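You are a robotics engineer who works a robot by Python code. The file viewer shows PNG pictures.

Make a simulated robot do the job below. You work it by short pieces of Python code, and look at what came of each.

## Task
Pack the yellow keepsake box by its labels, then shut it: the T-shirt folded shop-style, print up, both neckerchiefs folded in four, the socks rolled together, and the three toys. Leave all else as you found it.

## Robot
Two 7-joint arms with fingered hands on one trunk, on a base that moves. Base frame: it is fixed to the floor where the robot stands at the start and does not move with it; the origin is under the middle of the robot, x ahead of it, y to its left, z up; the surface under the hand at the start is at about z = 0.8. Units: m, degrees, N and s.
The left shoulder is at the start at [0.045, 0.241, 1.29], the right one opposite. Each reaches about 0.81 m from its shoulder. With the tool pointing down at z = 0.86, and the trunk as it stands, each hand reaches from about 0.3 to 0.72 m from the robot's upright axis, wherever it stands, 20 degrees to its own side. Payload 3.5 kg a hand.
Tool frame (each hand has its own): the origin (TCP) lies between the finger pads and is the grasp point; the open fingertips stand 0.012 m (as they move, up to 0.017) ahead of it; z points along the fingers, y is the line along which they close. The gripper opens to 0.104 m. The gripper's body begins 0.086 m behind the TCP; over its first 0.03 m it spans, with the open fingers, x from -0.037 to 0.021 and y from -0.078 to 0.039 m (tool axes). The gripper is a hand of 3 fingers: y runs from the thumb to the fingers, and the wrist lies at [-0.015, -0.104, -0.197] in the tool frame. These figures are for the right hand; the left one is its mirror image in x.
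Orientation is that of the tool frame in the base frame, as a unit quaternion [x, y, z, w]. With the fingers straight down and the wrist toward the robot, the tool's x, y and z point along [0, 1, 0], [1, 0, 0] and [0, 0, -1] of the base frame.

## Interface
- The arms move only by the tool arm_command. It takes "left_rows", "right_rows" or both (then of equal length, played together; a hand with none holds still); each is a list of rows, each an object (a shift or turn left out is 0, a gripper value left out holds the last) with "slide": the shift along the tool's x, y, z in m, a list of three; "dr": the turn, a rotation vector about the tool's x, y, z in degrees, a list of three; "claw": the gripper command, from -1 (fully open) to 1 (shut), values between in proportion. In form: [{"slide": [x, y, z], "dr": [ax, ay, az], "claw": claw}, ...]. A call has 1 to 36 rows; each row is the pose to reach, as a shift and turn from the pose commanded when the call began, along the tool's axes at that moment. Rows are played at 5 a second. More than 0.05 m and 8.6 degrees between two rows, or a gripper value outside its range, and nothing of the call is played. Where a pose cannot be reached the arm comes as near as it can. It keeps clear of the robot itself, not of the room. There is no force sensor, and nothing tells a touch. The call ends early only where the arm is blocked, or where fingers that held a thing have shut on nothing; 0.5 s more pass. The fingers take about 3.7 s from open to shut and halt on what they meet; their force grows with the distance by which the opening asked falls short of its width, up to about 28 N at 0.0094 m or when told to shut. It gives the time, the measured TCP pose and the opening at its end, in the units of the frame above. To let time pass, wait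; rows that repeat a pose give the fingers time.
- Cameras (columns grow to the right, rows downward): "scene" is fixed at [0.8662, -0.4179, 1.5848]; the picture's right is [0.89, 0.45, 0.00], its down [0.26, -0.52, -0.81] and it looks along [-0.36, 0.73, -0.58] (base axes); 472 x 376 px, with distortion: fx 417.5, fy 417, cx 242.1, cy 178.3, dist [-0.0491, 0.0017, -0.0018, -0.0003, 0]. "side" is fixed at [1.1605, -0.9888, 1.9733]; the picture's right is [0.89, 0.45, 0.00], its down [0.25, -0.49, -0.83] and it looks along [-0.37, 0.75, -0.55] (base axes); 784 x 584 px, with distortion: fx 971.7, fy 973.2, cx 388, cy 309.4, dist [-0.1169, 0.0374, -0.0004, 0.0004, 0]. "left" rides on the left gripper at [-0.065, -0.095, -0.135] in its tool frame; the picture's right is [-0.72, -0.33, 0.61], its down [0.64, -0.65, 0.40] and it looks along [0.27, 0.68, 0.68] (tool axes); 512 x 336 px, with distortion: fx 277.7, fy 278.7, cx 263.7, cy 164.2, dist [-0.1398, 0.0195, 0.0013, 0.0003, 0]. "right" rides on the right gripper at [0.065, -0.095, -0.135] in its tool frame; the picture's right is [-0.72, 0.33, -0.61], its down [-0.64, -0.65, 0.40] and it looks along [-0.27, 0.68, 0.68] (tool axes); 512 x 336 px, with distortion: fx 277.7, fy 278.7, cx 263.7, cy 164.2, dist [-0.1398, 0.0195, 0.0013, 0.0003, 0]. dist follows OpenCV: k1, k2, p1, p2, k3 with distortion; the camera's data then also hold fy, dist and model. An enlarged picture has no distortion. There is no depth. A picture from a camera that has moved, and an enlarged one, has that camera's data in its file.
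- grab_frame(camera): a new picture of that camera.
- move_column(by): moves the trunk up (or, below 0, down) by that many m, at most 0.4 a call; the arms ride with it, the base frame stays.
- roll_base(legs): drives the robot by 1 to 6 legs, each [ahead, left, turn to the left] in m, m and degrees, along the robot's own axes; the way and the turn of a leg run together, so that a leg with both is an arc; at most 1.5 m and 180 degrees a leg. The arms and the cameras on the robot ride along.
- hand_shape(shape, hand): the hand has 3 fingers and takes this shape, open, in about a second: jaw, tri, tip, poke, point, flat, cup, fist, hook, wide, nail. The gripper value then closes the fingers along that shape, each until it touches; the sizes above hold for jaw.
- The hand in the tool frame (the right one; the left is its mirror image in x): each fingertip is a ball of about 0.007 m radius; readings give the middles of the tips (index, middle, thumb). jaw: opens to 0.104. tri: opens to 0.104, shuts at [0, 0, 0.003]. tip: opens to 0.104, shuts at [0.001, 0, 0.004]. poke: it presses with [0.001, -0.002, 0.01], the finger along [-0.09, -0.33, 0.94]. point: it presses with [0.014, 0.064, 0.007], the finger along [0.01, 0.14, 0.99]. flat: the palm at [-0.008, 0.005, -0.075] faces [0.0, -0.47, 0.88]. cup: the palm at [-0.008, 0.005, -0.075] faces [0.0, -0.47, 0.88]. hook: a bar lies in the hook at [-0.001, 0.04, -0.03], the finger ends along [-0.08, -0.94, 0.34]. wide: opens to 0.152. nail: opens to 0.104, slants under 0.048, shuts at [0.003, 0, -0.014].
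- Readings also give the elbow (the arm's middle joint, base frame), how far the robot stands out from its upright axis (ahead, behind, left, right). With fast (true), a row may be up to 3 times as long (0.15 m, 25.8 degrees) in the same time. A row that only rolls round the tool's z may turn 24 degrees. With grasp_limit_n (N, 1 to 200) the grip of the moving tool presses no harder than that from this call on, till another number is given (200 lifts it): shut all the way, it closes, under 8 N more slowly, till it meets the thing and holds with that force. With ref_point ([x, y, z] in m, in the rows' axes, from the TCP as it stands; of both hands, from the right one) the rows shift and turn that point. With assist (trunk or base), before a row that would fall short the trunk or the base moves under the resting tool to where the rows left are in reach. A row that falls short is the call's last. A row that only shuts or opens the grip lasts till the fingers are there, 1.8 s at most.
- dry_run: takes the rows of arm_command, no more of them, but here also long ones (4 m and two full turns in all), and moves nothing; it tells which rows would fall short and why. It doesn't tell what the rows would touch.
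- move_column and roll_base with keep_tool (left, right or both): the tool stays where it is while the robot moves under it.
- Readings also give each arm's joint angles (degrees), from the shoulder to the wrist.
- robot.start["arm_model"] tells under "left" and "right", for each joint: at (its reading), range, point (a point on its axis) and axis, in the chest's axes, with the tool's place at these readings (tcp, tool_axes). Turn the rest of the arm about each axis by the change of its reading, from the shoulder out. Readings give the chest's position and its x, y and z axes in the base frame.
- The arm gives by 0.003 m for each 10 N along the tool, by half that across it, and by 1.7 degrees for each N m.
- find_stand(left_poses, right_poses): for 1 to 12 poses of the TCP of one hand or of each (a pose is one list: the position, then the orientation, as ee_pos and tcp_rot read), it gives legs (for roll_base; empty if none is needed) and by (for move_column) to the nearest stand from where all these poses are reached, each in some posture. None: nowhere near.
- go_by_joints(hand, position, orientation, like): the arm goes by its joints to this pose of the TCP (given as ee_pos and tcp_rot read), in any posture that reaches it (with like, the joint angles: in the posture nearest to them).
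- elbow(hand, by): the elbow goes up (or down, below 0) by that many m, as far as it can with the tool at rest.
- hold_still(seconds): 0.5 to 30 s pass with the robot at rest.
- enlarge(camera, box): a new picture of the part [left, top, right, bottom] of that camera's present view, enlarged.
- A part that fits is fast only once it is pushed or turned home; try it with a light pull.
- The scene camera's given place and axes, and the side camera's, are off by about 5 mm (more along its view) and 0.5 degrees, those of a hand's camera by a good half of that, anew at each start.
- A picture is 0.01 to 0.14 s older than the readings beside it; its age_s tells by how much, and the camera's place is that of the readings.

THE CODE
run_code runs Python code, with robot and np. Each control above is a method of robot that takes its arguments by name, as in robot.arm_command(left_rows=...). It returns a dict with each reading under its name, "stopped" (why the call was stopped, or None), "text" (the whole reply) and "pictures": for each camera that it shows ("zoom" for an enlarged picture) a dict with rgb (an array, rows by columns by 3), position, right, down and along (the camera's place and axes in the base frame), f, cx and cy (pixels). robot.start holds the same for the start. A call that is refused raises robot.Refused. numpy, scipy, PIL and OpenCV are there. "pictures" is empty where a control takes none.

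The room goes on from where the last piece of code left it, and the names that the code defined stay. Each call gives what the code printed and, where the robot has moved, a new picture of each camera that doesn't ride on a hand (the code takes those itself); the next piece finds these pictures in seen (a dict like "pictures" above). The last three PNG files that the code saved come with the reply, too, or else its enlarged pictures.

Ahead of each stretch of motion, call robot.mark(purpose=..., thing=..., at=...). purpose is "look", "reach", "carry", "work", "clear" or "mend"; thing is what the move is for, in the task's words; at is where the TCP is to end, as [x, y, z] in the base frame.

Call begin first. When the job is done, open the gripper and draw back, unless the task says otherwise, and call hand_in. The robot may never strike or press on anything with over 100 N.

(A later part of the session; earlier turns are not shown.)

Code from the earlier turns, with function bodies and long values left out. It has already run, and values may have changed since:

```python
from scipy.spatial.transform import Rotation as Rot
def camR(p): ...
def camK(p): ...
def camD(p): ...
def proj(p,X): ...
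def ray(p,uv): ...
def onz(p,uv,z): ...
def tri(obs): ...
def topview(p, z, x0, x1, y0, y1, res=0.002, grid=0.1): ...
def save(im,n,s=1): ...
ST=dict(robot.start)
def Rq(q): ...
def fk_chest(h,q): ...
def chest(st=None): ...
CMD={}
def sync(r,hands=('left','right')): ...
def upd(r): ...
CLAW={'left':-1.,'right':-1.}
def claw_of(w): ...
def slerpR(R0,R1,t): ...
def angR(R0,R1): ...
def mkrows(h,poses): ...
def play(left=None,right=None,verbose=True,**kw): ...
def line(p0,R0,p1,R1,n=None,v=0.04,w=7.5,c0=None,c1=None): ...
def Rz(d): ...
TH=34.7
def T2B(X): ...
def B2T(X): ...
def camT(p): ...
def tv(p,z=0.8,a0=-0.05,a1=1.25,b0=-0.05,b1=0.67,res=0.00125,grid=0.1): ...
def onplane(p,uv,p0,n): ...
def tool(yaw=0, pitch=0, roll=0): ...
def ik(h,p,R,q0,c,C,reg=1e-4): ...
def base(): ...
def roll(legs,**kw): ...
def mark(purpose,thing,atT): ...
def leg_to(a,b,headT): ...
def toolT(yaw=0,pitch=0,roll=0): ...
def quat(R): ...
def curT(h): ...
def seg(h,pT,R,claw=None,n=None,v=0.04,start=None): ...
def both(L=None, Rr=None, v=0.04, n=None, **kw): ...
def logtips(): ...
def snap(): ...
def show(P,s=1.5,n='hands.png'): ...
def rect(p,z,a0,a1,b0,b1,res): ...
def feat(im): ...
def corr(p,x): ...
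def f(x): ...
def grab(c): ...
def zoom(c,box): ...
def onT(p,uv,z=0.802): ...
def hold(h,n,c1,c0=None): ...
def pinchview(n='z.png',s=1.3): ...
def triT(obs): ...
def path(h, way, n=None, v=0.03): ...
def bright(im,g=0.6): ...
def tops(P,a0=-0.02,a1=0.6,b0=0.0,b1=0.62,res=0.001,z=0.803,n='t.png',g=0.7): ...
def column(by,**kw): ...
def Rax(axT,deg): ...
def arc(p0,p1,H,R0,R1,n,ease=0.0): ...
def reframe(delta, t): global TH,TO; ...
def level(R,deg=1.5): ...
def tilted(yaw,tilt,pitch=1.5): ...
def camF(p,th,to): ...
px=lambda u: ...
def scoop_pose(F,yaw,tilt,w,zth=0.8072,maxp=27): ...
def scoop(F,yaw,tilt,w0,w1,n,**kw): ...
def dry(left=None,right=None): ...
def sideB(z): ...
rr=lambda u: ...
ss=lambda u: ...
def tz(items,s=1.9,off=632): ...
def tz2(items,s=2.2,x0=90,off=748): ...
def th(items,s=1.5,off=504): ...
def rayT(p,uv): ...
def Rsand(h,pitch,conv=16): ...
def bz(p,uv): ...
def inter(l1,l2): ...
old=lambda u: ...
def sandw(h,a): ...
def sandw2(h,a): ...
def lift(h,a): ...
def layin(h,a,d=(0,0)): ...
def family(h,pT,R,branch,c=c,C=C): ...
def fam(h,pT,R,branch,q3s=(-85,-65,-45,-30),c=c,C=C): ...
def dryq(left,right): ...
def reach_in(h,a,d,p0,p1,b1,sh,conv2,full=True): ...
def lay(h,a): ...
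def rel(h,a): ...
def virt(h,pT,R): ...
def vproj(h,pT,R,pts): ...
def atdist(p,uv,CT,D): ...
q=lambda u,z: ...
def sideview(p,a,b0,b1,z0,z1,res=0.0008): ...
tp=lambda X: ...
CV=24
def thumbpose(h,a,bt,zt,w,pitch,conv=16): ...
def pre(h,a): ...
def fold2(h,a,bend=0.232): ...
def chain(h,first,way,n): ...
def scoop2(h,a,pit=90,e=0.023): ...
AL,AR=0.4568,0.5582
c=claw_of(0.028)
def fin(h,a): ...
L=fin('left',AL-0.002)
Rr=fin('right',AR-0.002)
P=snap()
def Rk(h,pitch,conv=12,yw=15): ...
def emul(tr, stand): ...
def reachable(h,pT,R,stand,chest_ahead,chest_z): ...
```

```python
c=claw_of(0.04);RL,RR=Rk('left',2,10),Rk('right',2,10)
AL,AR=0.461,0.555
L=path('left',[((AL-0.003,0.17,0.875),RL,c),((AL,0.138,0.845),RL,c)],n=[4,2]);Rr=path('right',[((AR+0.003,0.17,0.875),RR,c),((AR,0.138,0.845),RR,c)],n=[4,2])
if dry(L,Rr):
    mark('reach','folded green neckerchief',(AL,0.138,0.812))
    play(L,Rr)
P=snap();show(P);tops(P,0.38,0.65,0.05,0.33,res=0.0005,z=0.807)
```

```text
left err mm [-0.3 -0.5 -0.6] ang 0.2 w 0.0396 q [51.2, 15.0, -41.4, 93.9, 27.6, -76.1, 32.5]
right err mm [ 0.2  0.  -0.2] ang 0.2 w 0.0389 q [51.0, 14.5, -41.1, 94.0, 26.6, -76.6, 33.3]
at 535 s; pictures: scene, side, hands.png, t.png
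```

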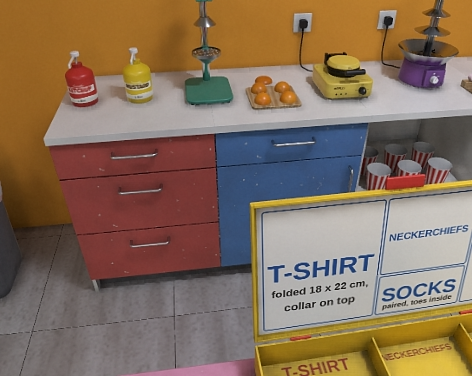

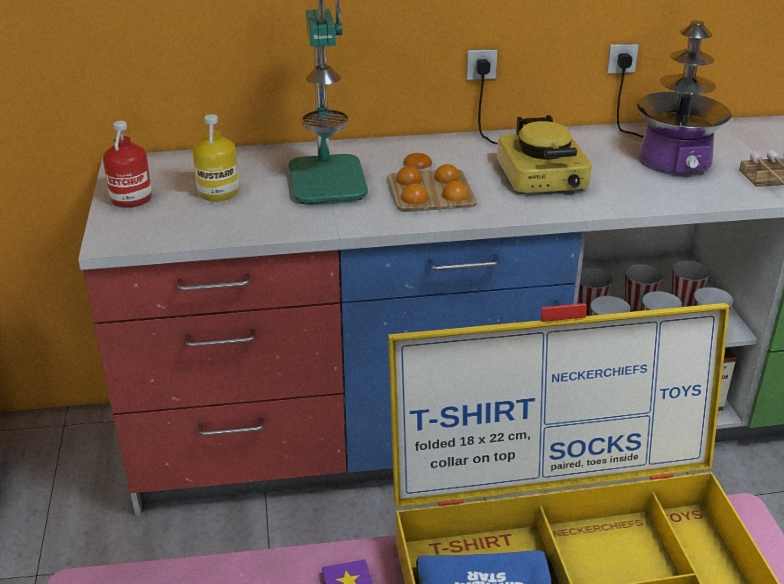

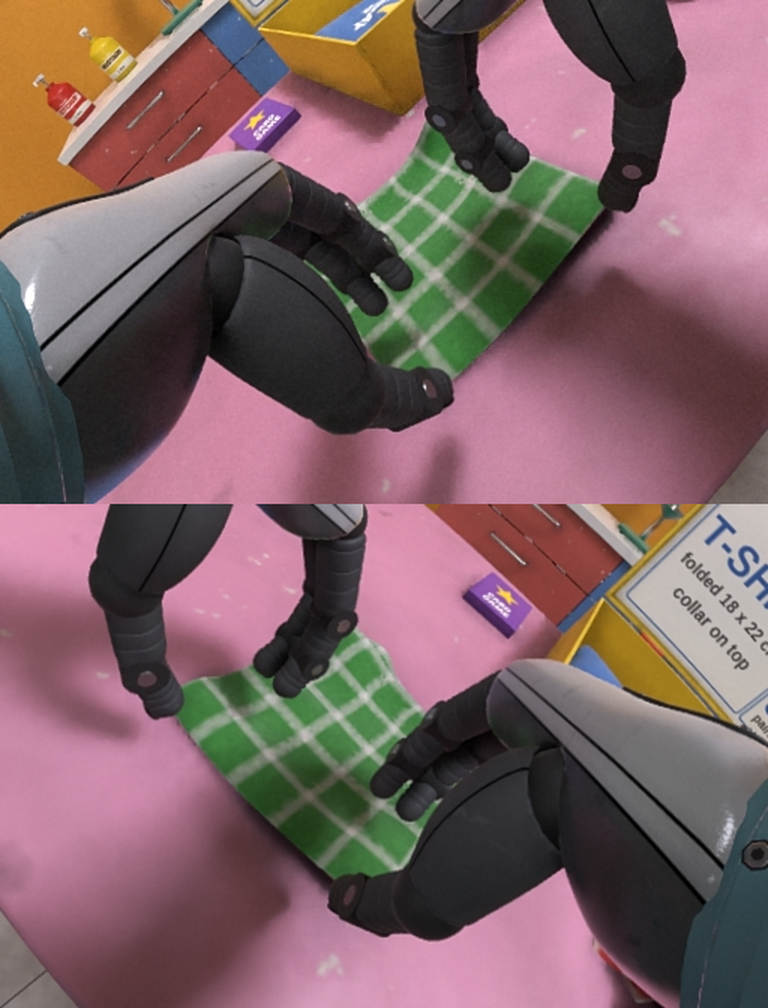

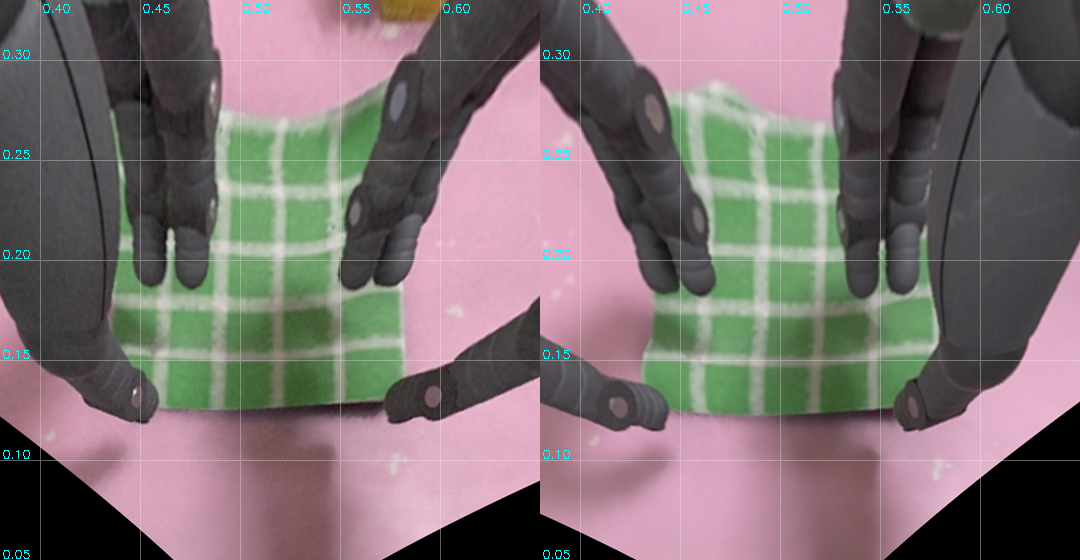

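```python
L=path('left',[((AL,0.137,0.8125),RL)],n=[3]);Rr=path('right',[((AR,0.137,0.8125),RR)],n=[3])
play(L,Rr);pinchview('z0.png')
play(hold('left',9,1.0),hold('right',9,1.0),grasp_limit_n=10);logtips()
pinchview('z1.png')
```

```text
left err mm [-0.2 -0.2  1.3] ang 0.4 w 0.0396 q [48.5, 14.9, -42.2, 91.3, 25.8, -71.3, 31.8]
right err mm [-0.8  0.4  1.6] ang 0.3 w 0.0389 q [49.0, 15.0, -43.1, 91.3, 25.5, -71.3, 33.5]
left err mm [ 0.3 -0.3  1.2] ang 0.2 w 0.0107 q [48.6, 14.9, -42.2, 91.3, 26.0, -71.4, 31.8]
right err mm [-0.5 -0.4  1.4] ang 0.2 w 0.0163 q [48.9, 15.1, -43.1, 91.5, 25.5, -71.3, 33.5]
left 1.0 0.0107 [[-0.0063, 0.0065, 0.002], [0.0111, 0.0142, 0.0027], [-0.002, -0.0037, -0.0002]]
right 1.0 0.0163 [[0.0053, 0.0109, 0.0013], [-0.0111, 0.016, 0.0025], [0.0007, -0.006, -0.0002]]
at 539 s; pictures: scene, side, z0.png, z1.png
```

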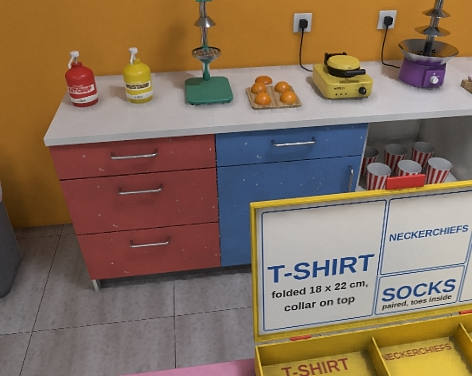

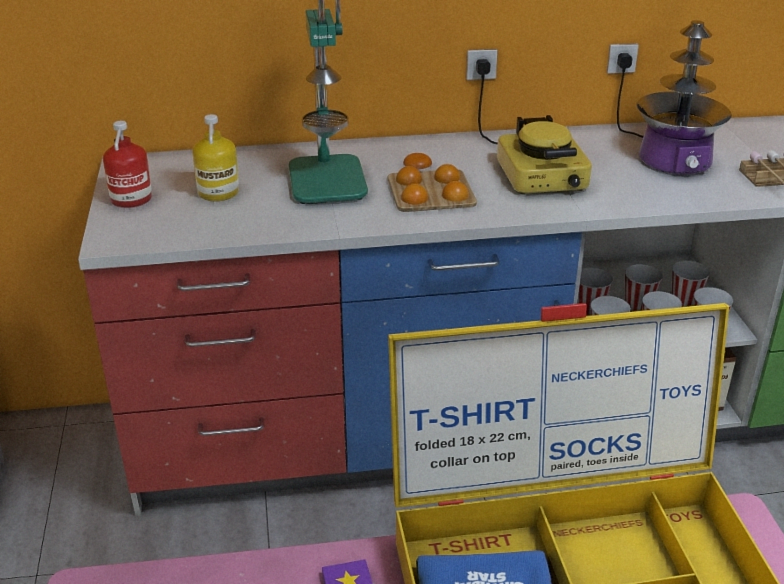

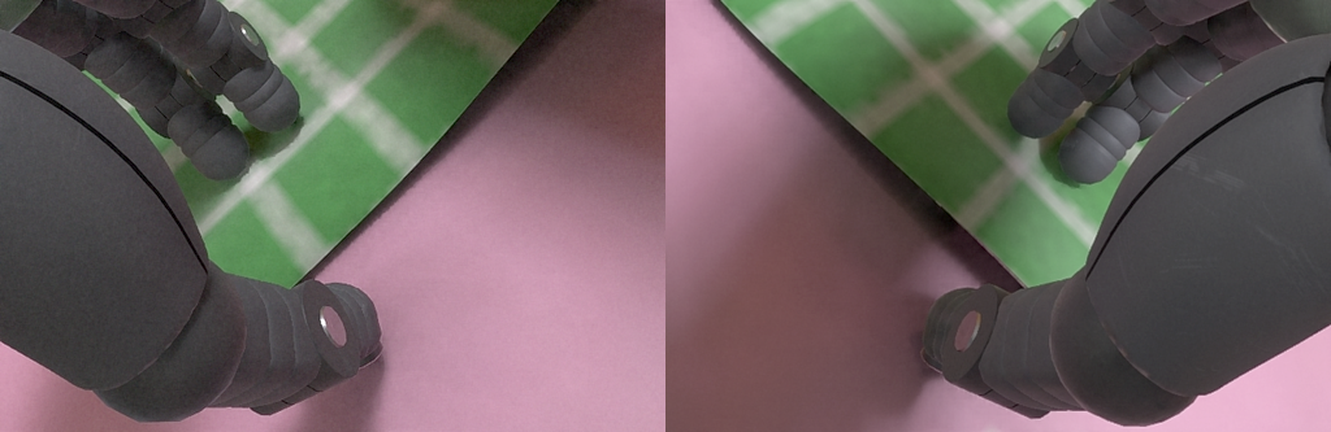

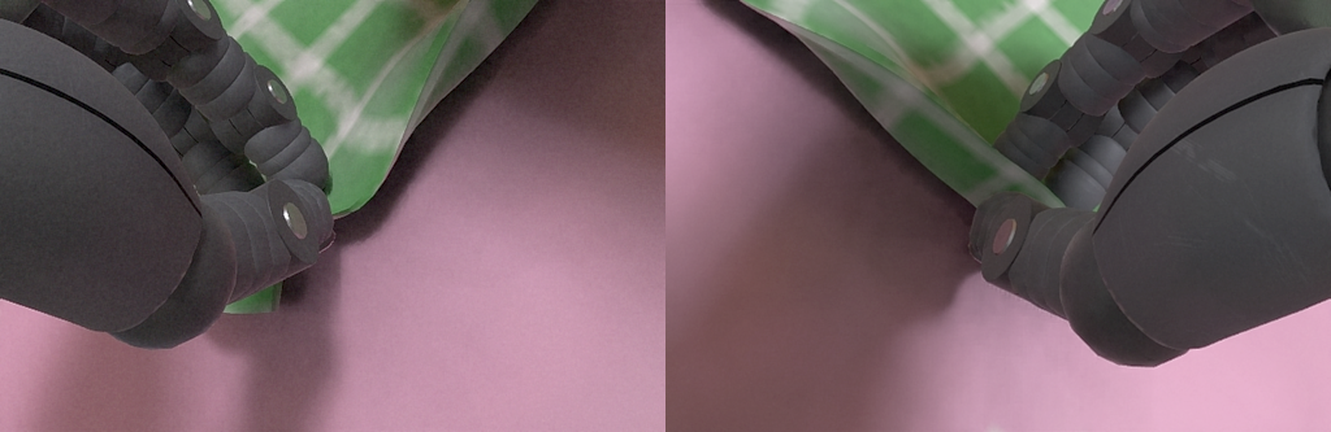

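```python
P=snap();show(P);pinchview('z.png',1.3)
print(curT('left'),curT('right'),CLAW,ST['left_gripper_width'],ST['right_gripper_width'])
```

```text
[0.461  0.137  0.8125] [0.555  0.137  0.8125] {'left': np.float64(1.0), 'right': np.float64(1.0)} 0.0107 0.0163
at 539 s; pictures: hands.png, z.png
```

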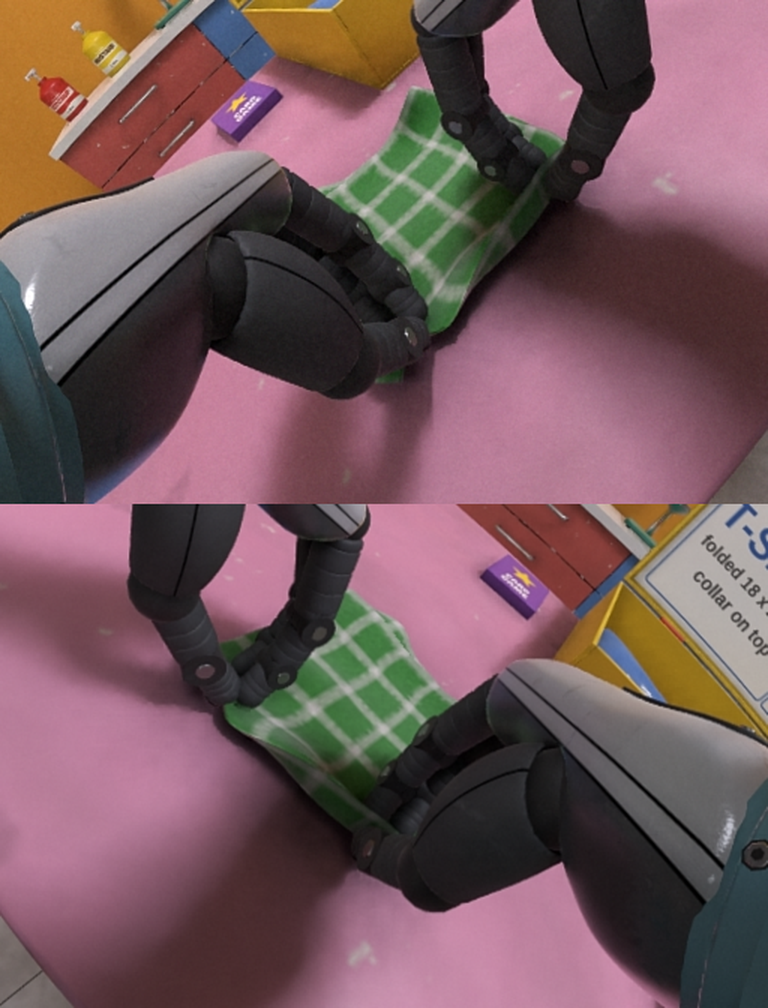

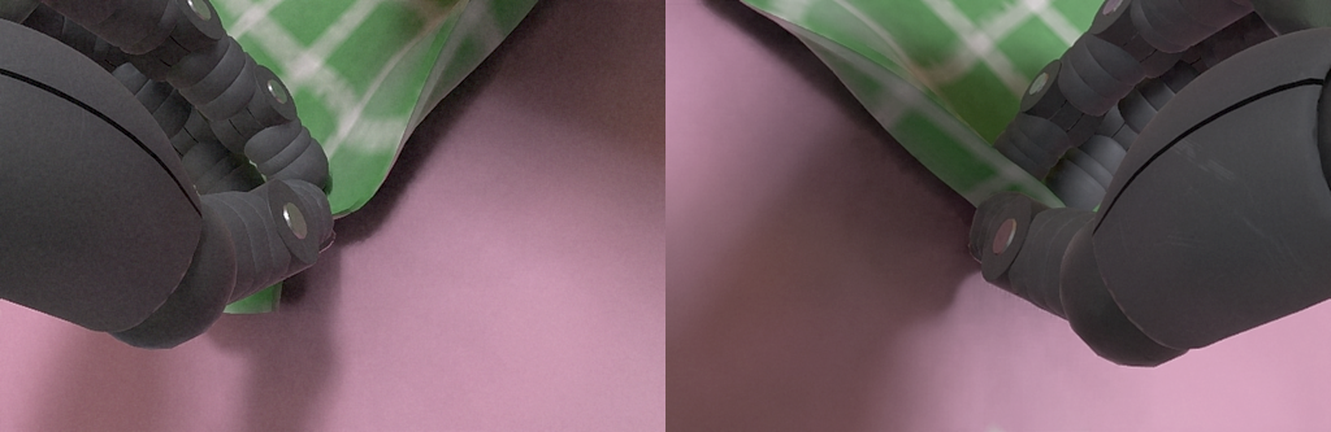

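```python
mark('carry','green neckerchief',(0.508,0.142,0.842))
L=path('left',[((0.461,0.142,0.842),Rk('left',4,10))],n=[3]);Rr=path('right',[((0.555,0.142,0.842),Rk('right',4,10))],n=[3])
if dry(L,Rr): play(L,Rr)
P=snap();show(P);pinchview('z.png',1.3)
```

```text
STOPPED stopped in row 3 (left hand): the held thing left the tool; the commanded pose is now the measured one
clock: 540.8
left_ee_pos: [0.8327, -0.4387, 0.8418]
left_tcp_rot: [-0.179, 0.979, 0.049, 0.08]
left_gripper_width: 0.0
left_shape: jaw
left_fingertips: [[-0.0063, 0.004, 0.005], [0.0101, 0.006, 0.0043], [-0.0007, -0.0058, 0.0035]]
left_joint angles: [50.2, 15.2, -41.0, 94.0, 26.6, -73.7, 32.1]
left_elbow: [0.806, -0.829, 0.934]
right_ee_pos: [0.9086, -0.3823, 0.8418]
right_tcp_rot: [-0.433, 0.897, -0.009, -0.094]
right_gripper_width: 0.0104
right_shape: jaw
right_fingertips: [[0.0057, 0.0111, 0.0032], [-0.0114, 0.0121, 0.0031], [0.0006, -0.005, 0.0009]]
right_joint angles: [50.5, 15.4, -41.9, 94.1, 26.2, -73.7, 33.7]
right_elbow: [1.291, -0.469, 0.935]
left joints allow a turn about the tool's z of: [100.0, -120.0]
right joints allow a turn about the tool's z of: [120.0, -100.0]
trunk travel left (down, up): [-0.244, 0.51]
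robot x, y, heading: [1.2222, -0.8868, 126.5]
stands out: [0.64, 0.24, 0.37, 0.37]
chest position: [1.1833, -0.8316, 1.1503]
chest axes: [[-0.5859, 0.791, -0.1764], [-0.8036, -0.5952, 0.0], [-0.105, 0.1418, 0.9843]]
stopped in row 3 (left hand): the held thing left the tool; the commanded pose is now the measured one
at 541 s; pictures: scene, side, hands.png, z.png
```

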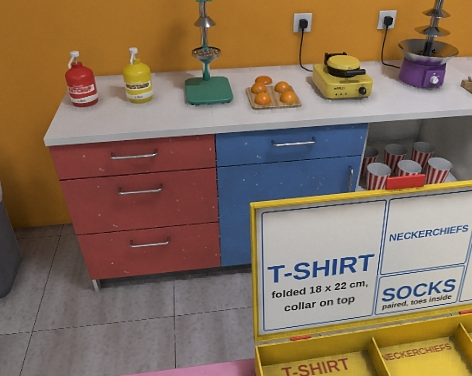

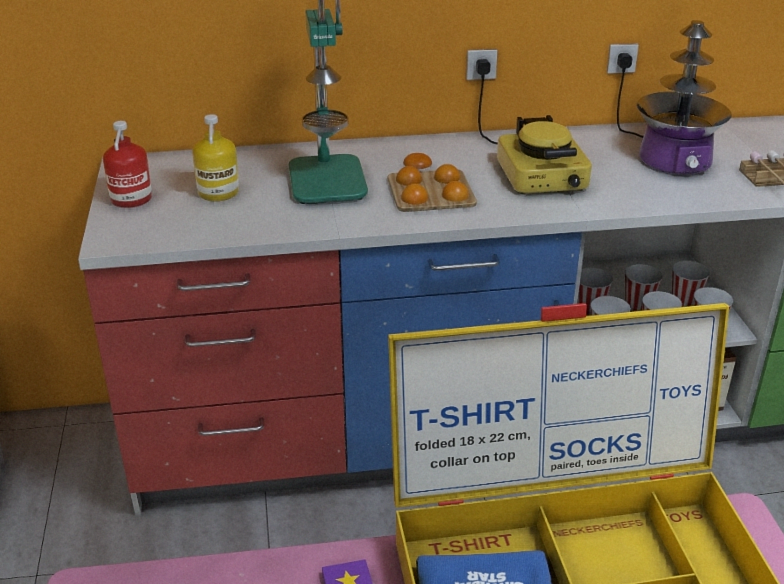

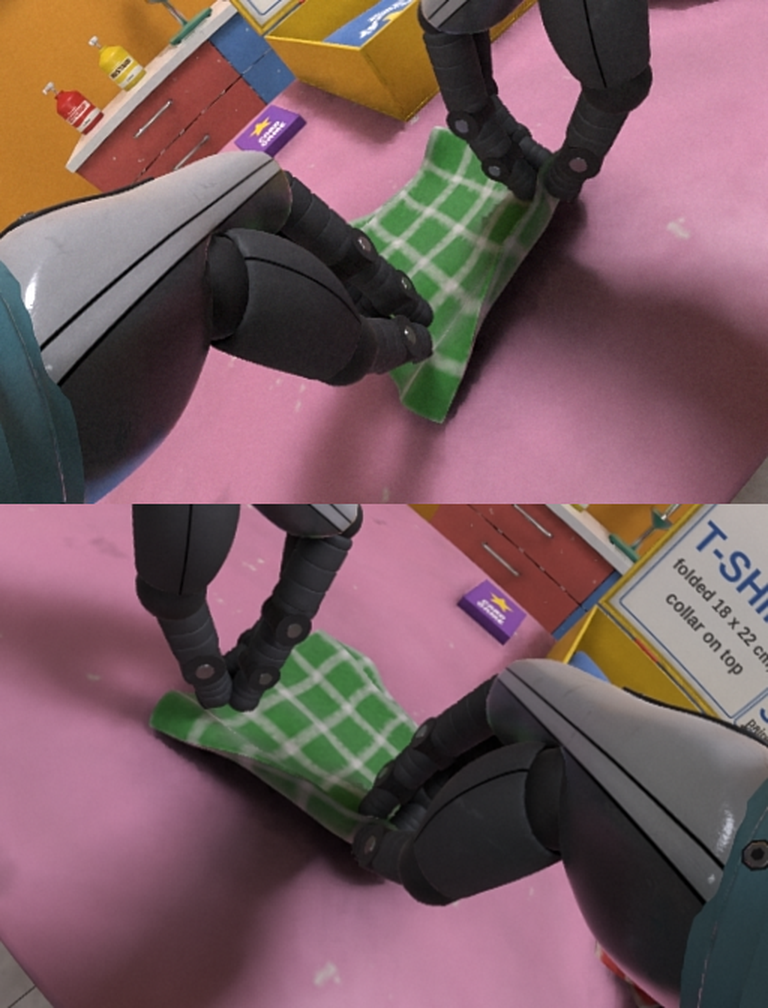

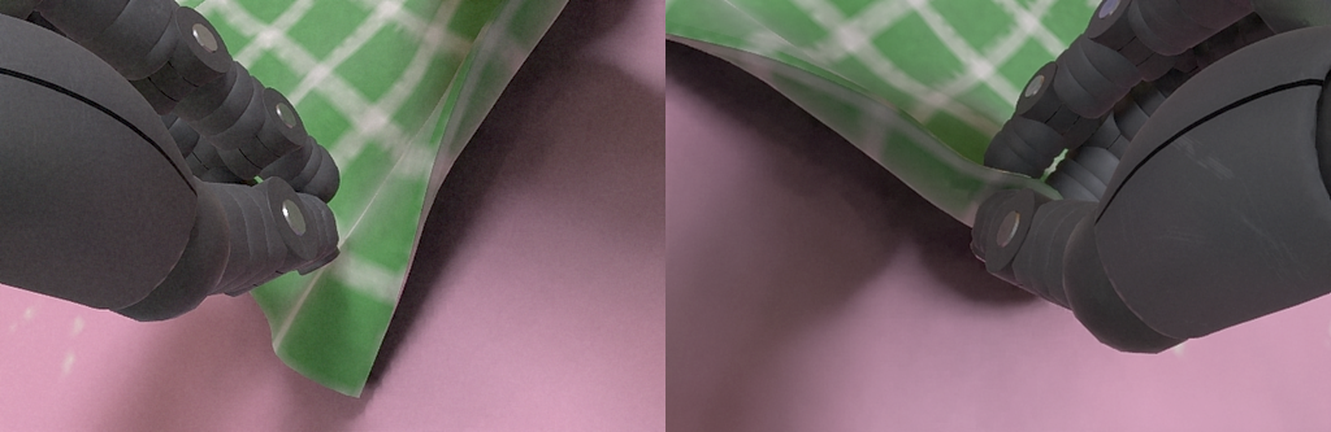

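```python
print(CMD['right'][0],curT('left'),curT('right'),CLAW)
Za=zoom('left',[200,100,400,300]);Zb=zoom('right',[80,90,280,250])
print(Za['rgb'].shape,Zb['rgb'].shape)
save(bright(Za['rgb'],0.7),'a.png',1.5);save(bright(Zb['rgb'],0.7),'b.png',1.5)
tops(P,0.38,0.64,0.06,0.32,0.0005,z=0.808)
```

```text
[ 0.9086 -0.3823  0.8418] [0.4608 0.1414 0.8418] [0.5553 0.1419 0.8418] {'left': np.float64(1.0), 'right': np.float64(1.0)}
(333, 512, 3) (333, 512, 3)
at 541 s; pictures: a.png, b.png, t.png
```

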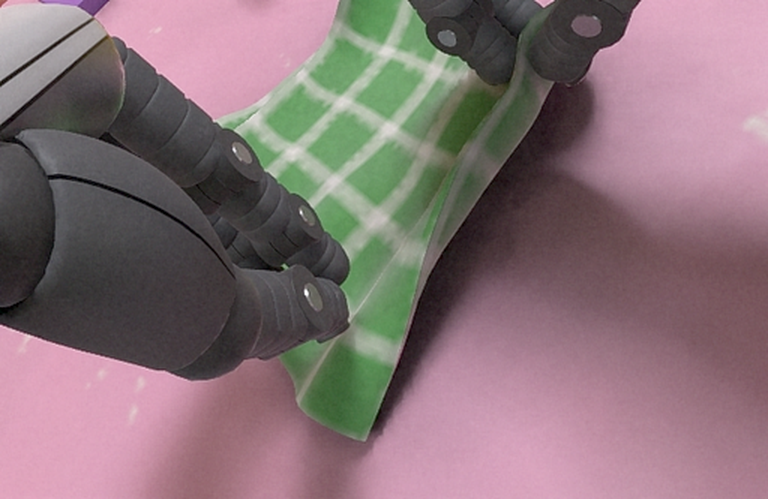

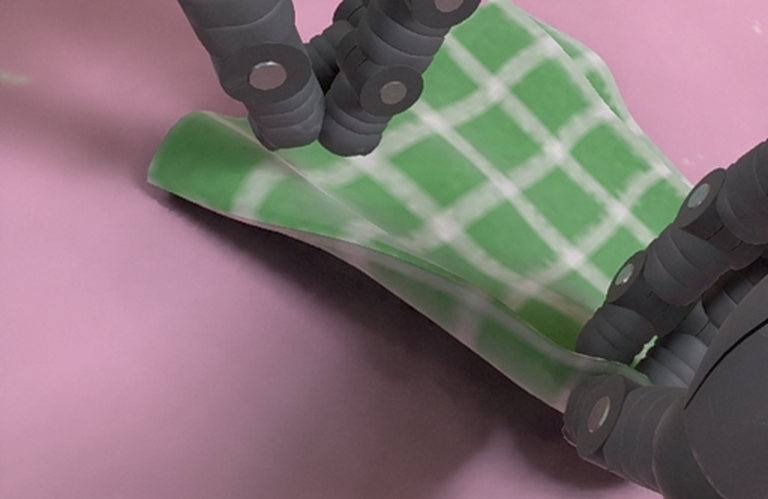

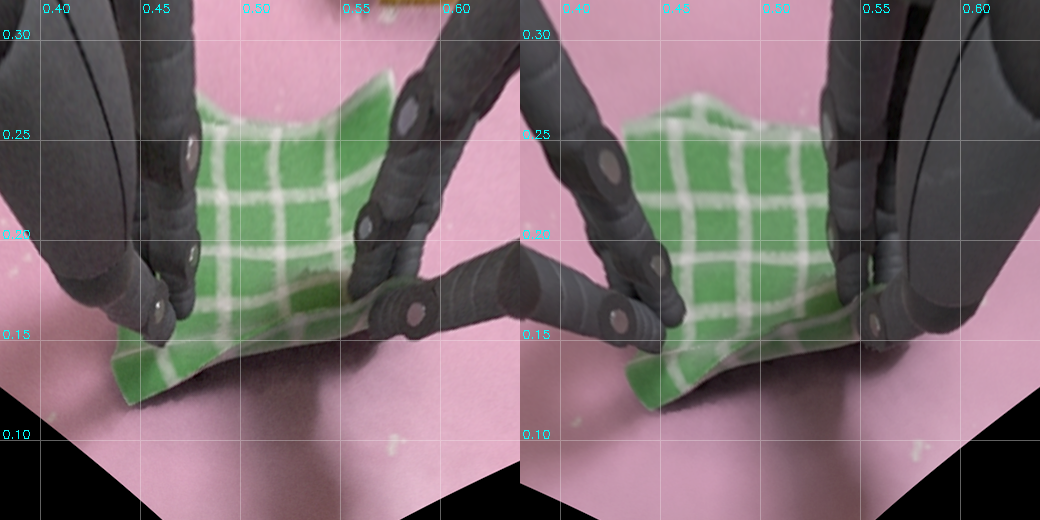

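```python
for n_,u,v in [('corner',(366,440),(148,181)),('cornerUp',(299,404),(194,112)),('s1',(397,360),(232,213)),('s2low',(432,270),(360,270)),('s3low',(492,180),(468,343)),('s3top',(462,160),(478,295)),('s1up',(345,330),(268,176))]:
    X,e=triT([(Za,np.array(u)/1.5),(Zb,np.array(v)/1.5)]);print(n_,X.round(3),e)
```

```text
corner [0.445 0.116 0.808] [0.0009 0.0009]
cornerUp [0.438 0.132 0.817] [0.0015 0.0015]
s1 [0.466 0.119 0.819] [0.0011 0.0011]
s2low [0.491 0.136 0.812] [0.0006 0.0006]
s3low [0.522 0.139 0.817] [0.0006 0.0006]
s3top [0.517 0.139 0.834] [0.0008 0.0008]
s1up [0.462 0.134 0.82 ] [0.0032 0.0032]
at 541 s; pictures: none, as the robot has not moved
```

```python
mark('mend','green neckerchief',(0.468,0.126,0.838))
L=path('left',[((0.466,0.124,0.842),Rk('left',14,10),claw_of(0.056))],n=[6]);Rr=path('right',[((0.553,0.142,0.862),Rk('right',8,10))],n=[6])
if dry(L,Rr): play(L,Rr)
P=snap();show(P)
Za=zoom('left',[200,100,400,300]);Zb=zoom('right',[80,110,280,270])
save(bright(np.hstack([Za['rgb'],Zb['rgb']]),0.7),'a.png',1.5)
```

```text
left err mm [0.2 0.2 0.2] ang 0.3 w 0.0481 q [42.1, 18.1, -41.7, 104.3, 16.9, -66.4, 35.8]
right err mm [ 0.  -0.1 -0.5] ang 0.3 w 0.01 q [49.9, 16.2, -41.6, 98.5, 23.5, -73.3, 35.0]
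at 543 s; pictures: scene, side, hands.png, a.png
```

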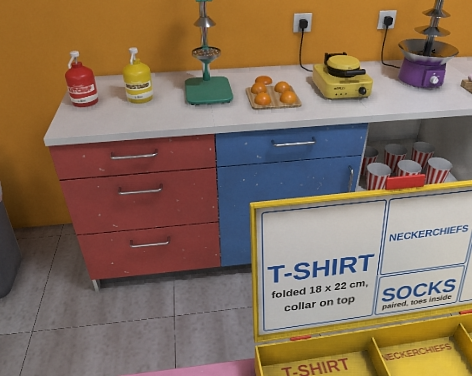

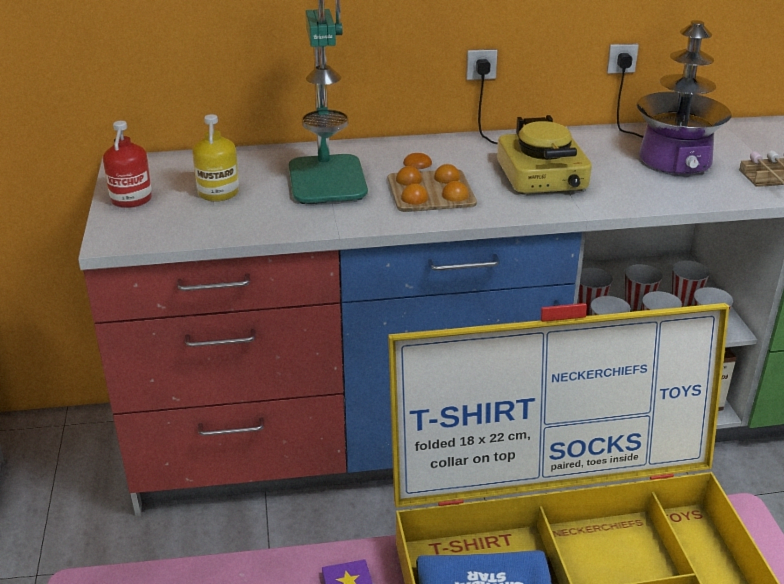

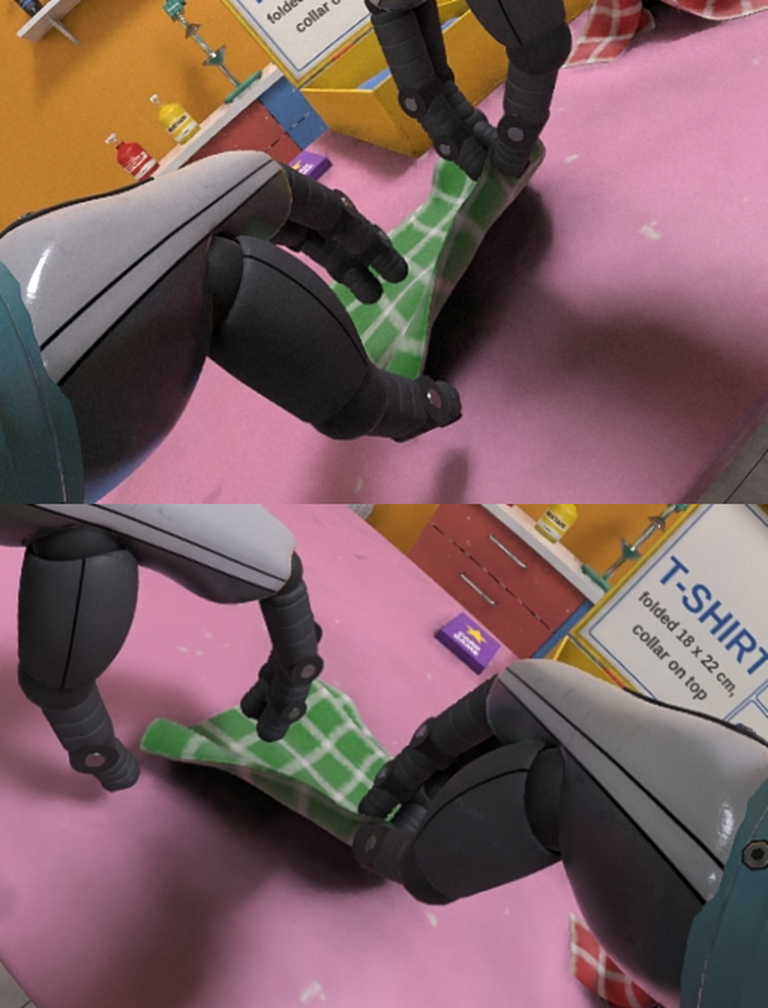

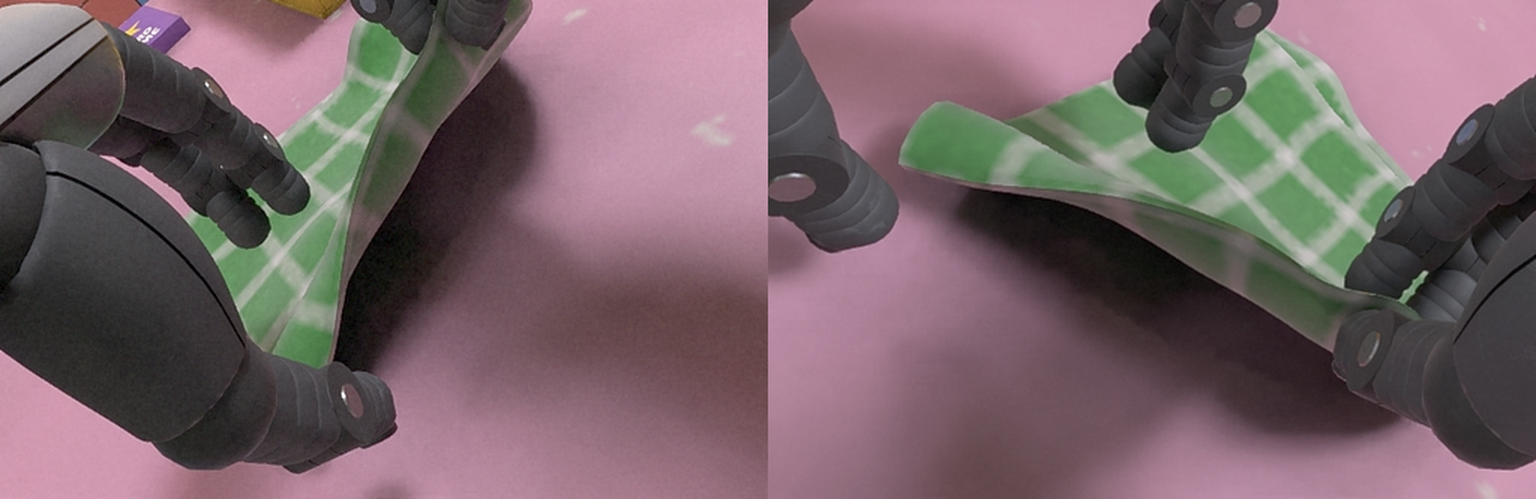

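```python
for n_,u,v in [('s1',(340,315),(985-768,183)),('s2low',(372,237),(1128-768,224)),('s3low',(425,145),(1236-768,288)),('s3top',(390,110),(1245-768,236)),('x1',(283,263),(1103-768,163))]:
    X,e=triT([(Za,np.array(u)/1.5),(Zb,np.array(v)/1.5)]);print(n_,X.round(3),e)
for z in(0.81,0.82,0.83): print(z,onT(Zb,[np.array([900-768,165])/1.5],z))
RT=Rz(-TH)@CMD['left'][1]
print([ (curT('left')+RT@np.array(t)).round(3) for t in ST['left_fingertips']])
```

```text
s1 [0.47 0.11 0.84] [0.0002 0.0002]
s2low [0.491 0.135 0.829] [0.0002 0.0002]
s3low [0.521 0.138 0.838] [0.0002 0.0002]
s3top [0.517 0.132 0.859] [0.0001 0.0001]
x1 [0.47  0.146 0.831] [0.0051 0.0051]
0.81 [[0.4423 0.1153 0.81  ]]
0.82 [[0.4479 0.1101 0.82  ]]
0.83 [[0.4534 0.1048 0.83  ]]
[array([0.481, 0.154, 0.847]), array([0.465, 0.16 , 0.844]), array([0.458, 0.093, 0.83 ])]
at 543 s; pictures: none, as the robot has not moved
```

```python
mark('mend','green neckerchief',(0.466,0.135,0.828))
c=claw_of(0.052)
way=[((0.463,0.122,0.826),Rk('left',24,11),c),((0.466,0.136,0.828),Rk('left',30,11),c)]
L=path('left',way,n=[3,2])
for p,R,_ in L:
    RT=Rz(-TH)@R;print((B2T(p)+RT@np.array([0,-0.033,0.003])).round(3),(B2T(p)+RT@np.array([0,0.033,0.004])).round(3))
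L+=[(L[-1][0],L[-1][1],1.0)]*2
if dry(L,None): play(L,None,grasp_limit_n=10)
logtips()
P=snap();show(P);pinchview()
```

```text
[0.458 0.094 0.824] [0.474 0.155 0.843]
[0.457 0.094 0.817] [0.473 0.154 0.839]
[0.456 0.094 0.81 ] [0.472 0.152 0.836]
[0.458 0.102 0.809] [0.473 0.159 0.838]
[0.46  0.11  0.809] [0.475 0.165 0.841]
left err mm [ 0.2  0.4 -0.1] ang 0.4 w 0.0 q [32.0, 19.2, -40.0, 103.5, 3.2, -43.8, 38.0]
left 1.0 0.0 [[-0.0066, 0.0052, 0.005], [0.0115, 0.0047, 0.0048], [-0.0001, -0.0095, 0.0058]]
right 1.0 0.01 [[0.0057, 0.0111, 0.0032], [-0.0117, 0.0115, 0.0021], [0.0012, -0.0041, 0.0008]]
at 547 s; pictures: scene, side, hands.png, z.png
```

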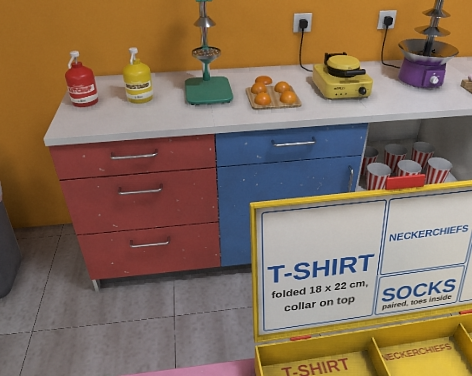

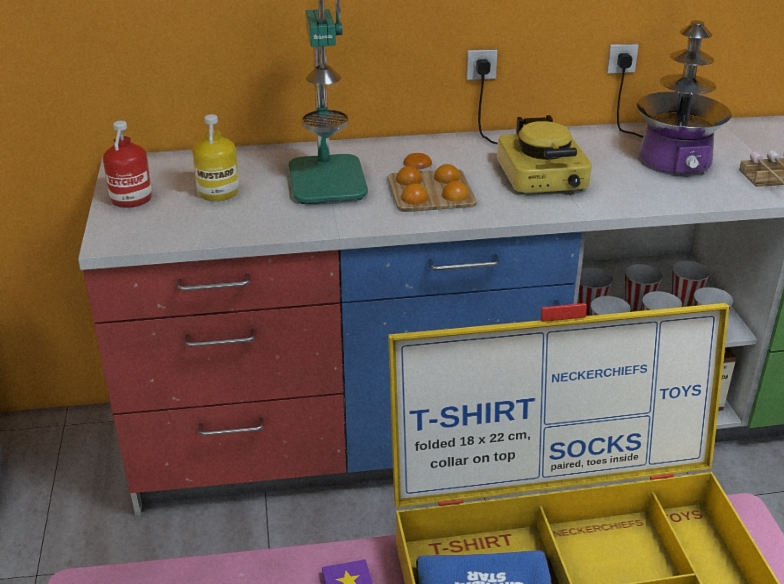

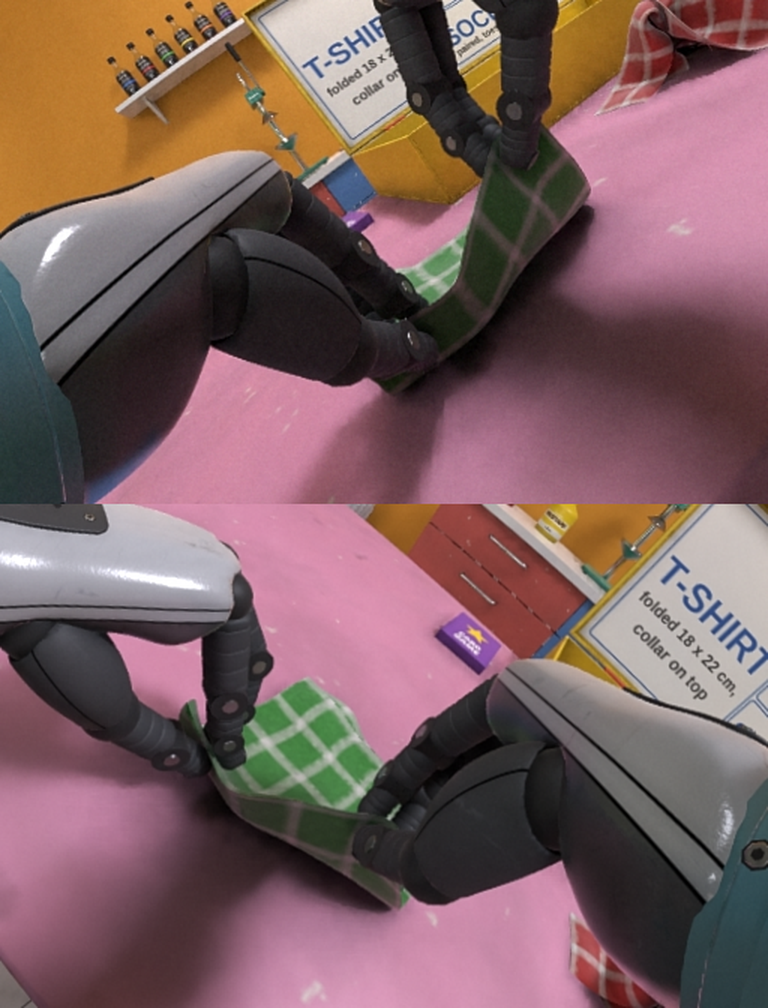

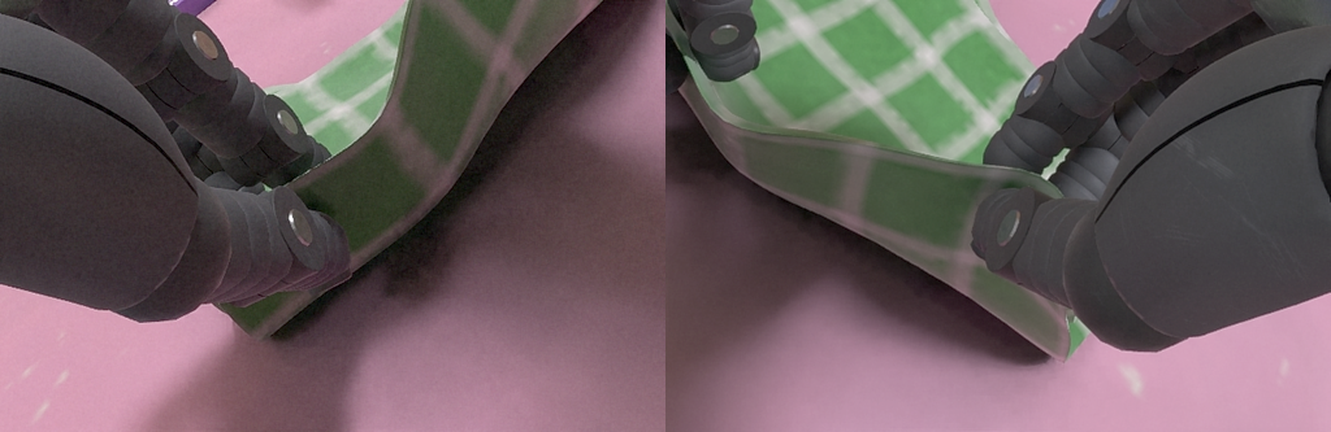

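```python
def pair(c,dyaw,pitch,sp=0.09,conv=11,dz=0.0):
    out={}
    for h,s in(('left',-1),('right',1)):
        p=np.array(c,float)+Rz(dyaw)@np.array([s*sp/2,0,s*dz/2]);out[h]=(p,Rz(dyaw)@Rk(h,pitch,conv))
    return out
def ppath(way,n,**k):
    W=[pair(*w,**k) for w in way]
    return path('left',[w['left'] for w in W],n=n),path('right',[w['right'] for w in W],n=n)
L,Rr=ppath([((0.509,0.15,0.872),0,22),((0.511,0.185,0.92),0,18),((0.52,0.22,0.97),1,18),((0.587,0.297,1.035),6,20)],[3,3,3,5],dz=0.006)
print(dry(L,Rr))
for h in('left','right'):
    for c,p in(((0.886,0.575,0.94),20),((0.886,0.482,0.85),3),((0.886,0.52,1.03),20)):
        w=pair(c,0,p)[h];print(h,c,round(reachable(h,w[0],w[1],(0.73,-0.215,84),0.088,1.08),3),round(reachable(h,w[0],w[1],(0.73,-0.215,84),0.064,1.15),3))
mark('carry','green neckerchief',(0.587,0.297,1.035))
L1,R1=L[:9],Rr[:9]
if dry(L1,R1): play(L1,R1)
P=snap();show(P)
```

```text
True
left (0.886, 0.575, 0.94) 0.57 0.596
left (0.886, 0.482, 0.85) 0.537 0.569
left (0.886, 0.52, 1.03) 0.529 0.543
right (0.886, 0.575, 0.94) 0.566 0.593
right (0.886, 0.482, 0.85) 0.521 0.555
right (0.886, 0.52, 1.03) 0.519 0.535
left err mm [-0.7 -0.1  0. ] ang 0.3 w 0.0 q [63.5, 11.5, -38.3, 87.4, 26.5, -68.8, 30.7]
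right err mm [ 0.8 -0.3  0.6] ang 0.4 w 0.01 q [63.3, 14.8, -36.4, 89.0, 30.6, -68.7, 27.6]
at 550 s; pictures: scene, side, hands.png
```

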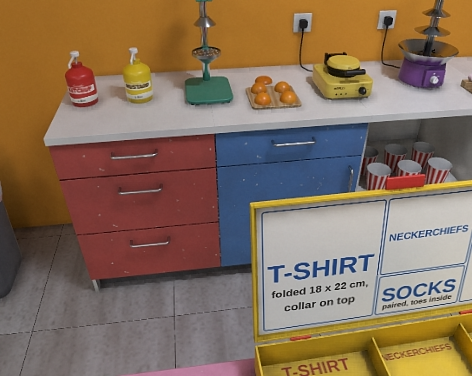

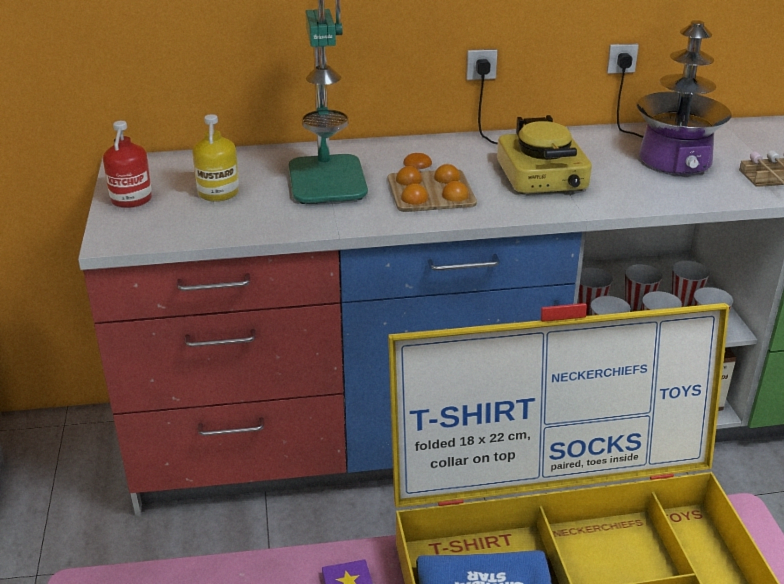

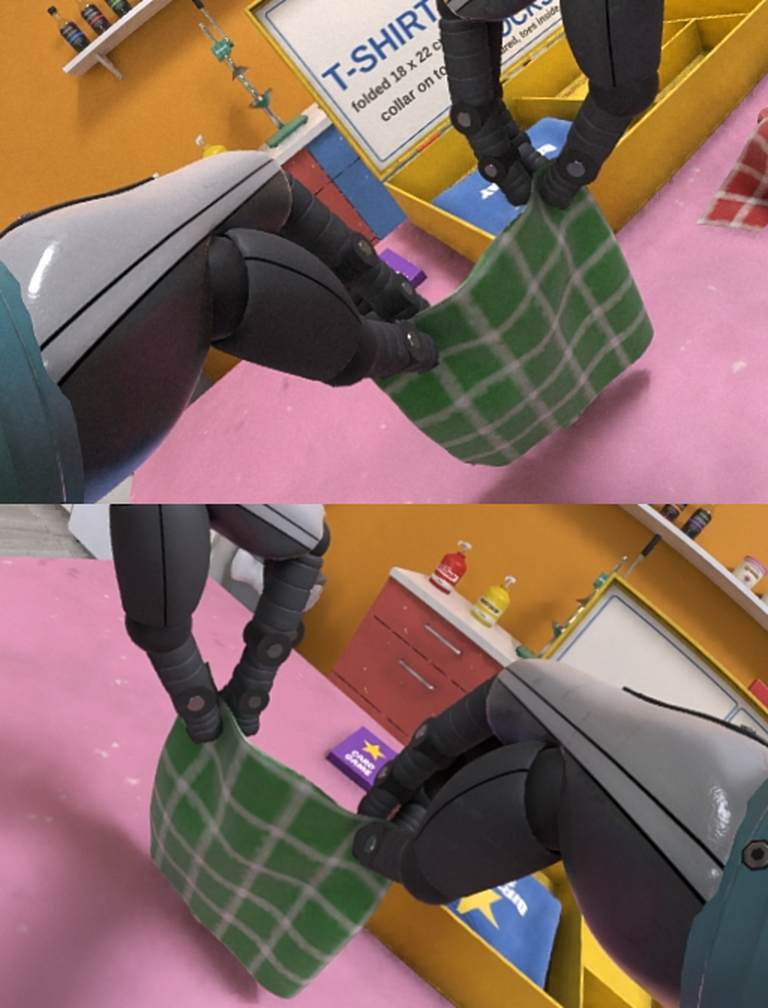

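```python
th([('BL',(500,465),(152,862)),('BR',(652,340),(285,998))])
L,Rr=ppath([((0.587,0.297,1.04),6,20)],[5],dz=0.006,sp=0.092)
mark('carry','green neckerchief',(0.886,0.52,1.04))
if dry(L,Rr):
    play(L,Rr)
    print(leg_to(0.73,-0.215,84))
P=snap();show(P)
```

```text
BL [0.463 0.229 0.822] [0.0047 0.0047]
BR [0.588 0.222 0.824] [0.0001 0.0001]
left err mm [0.3 0.3 0.2] ang 0.1 w 0.0 q [84.7, -2.6, -46.5, 55.2, 26.2, -60.0, 36.8]
right err mm [ 0.3 -0.3  0.3] ang 0.2 w 0.01 q [80.1, 14.6, -30.9, 59.8, 49.9, -62.4, 1.8]
[np.float64(0.24632578233675642), np.float64(-0.20853295398552119), -6.199999999999989]
at 553 s; pictures: scene, side, hands.png
```

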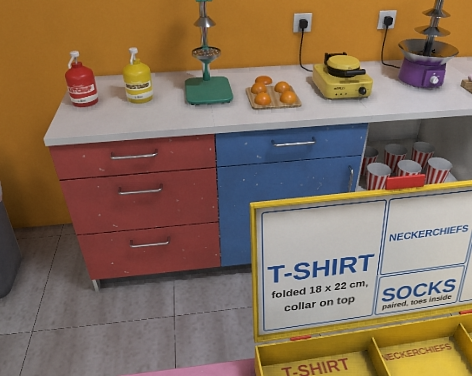

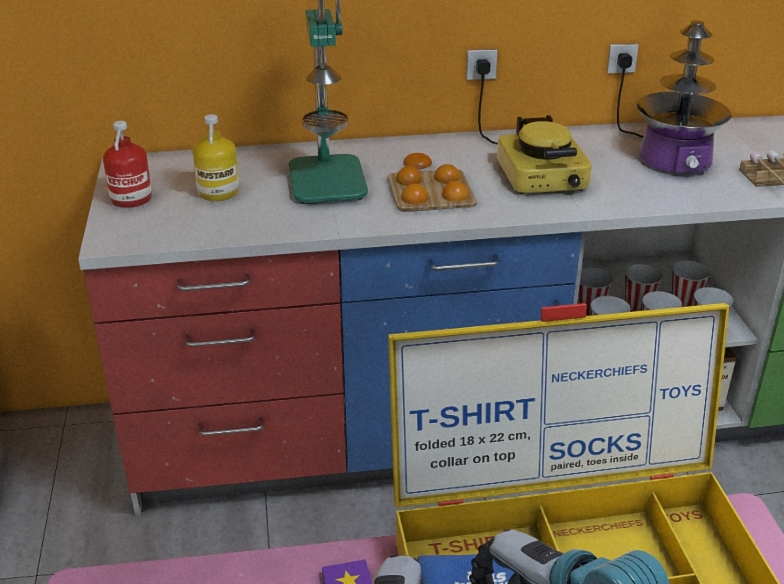

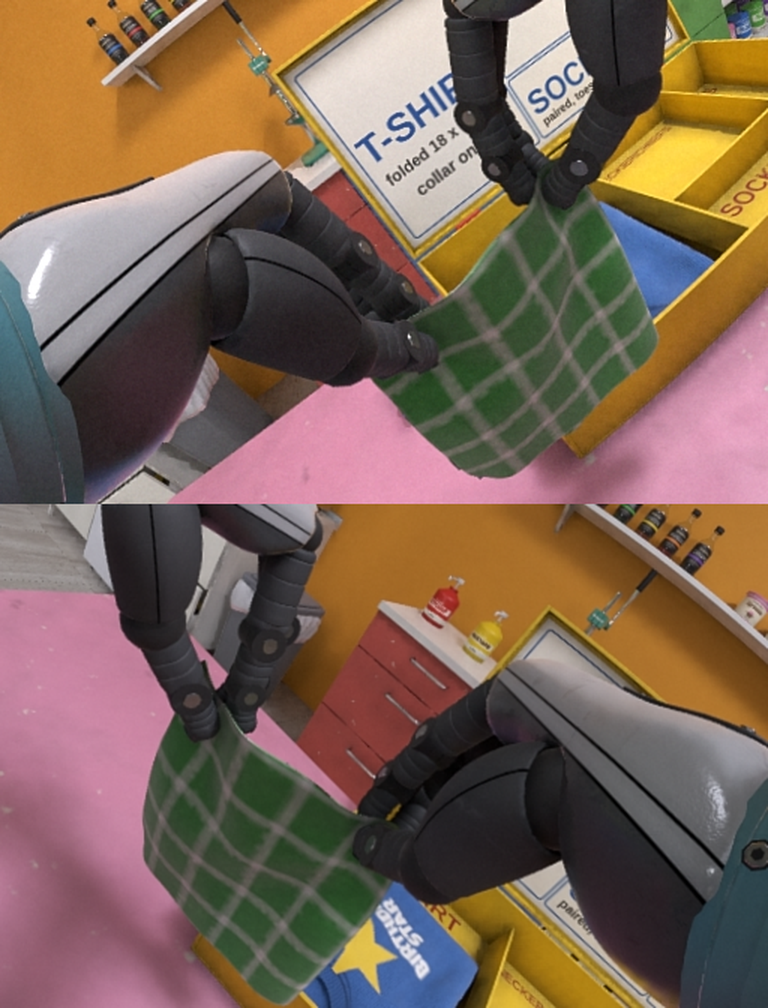

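```python
r=roll([leg_to(0.73,-0.215,84)])
print(curT('left'),curT('right'),ST['left_gripper_width'],ST['right_gripper_width'])
P=snap();show(P);tops(P,0.7,1.12,0.30,0.66,0.0008,z=0.865)
```

```text
stopped None base T [ 0.7261 -0.2161] head T 84.1
[0.8346 0.516  1.0363] [0.9265 0.5152 1.0425] 0.0 0.01
at 557 s; pictures: scene, side, hands.png, t.png
```

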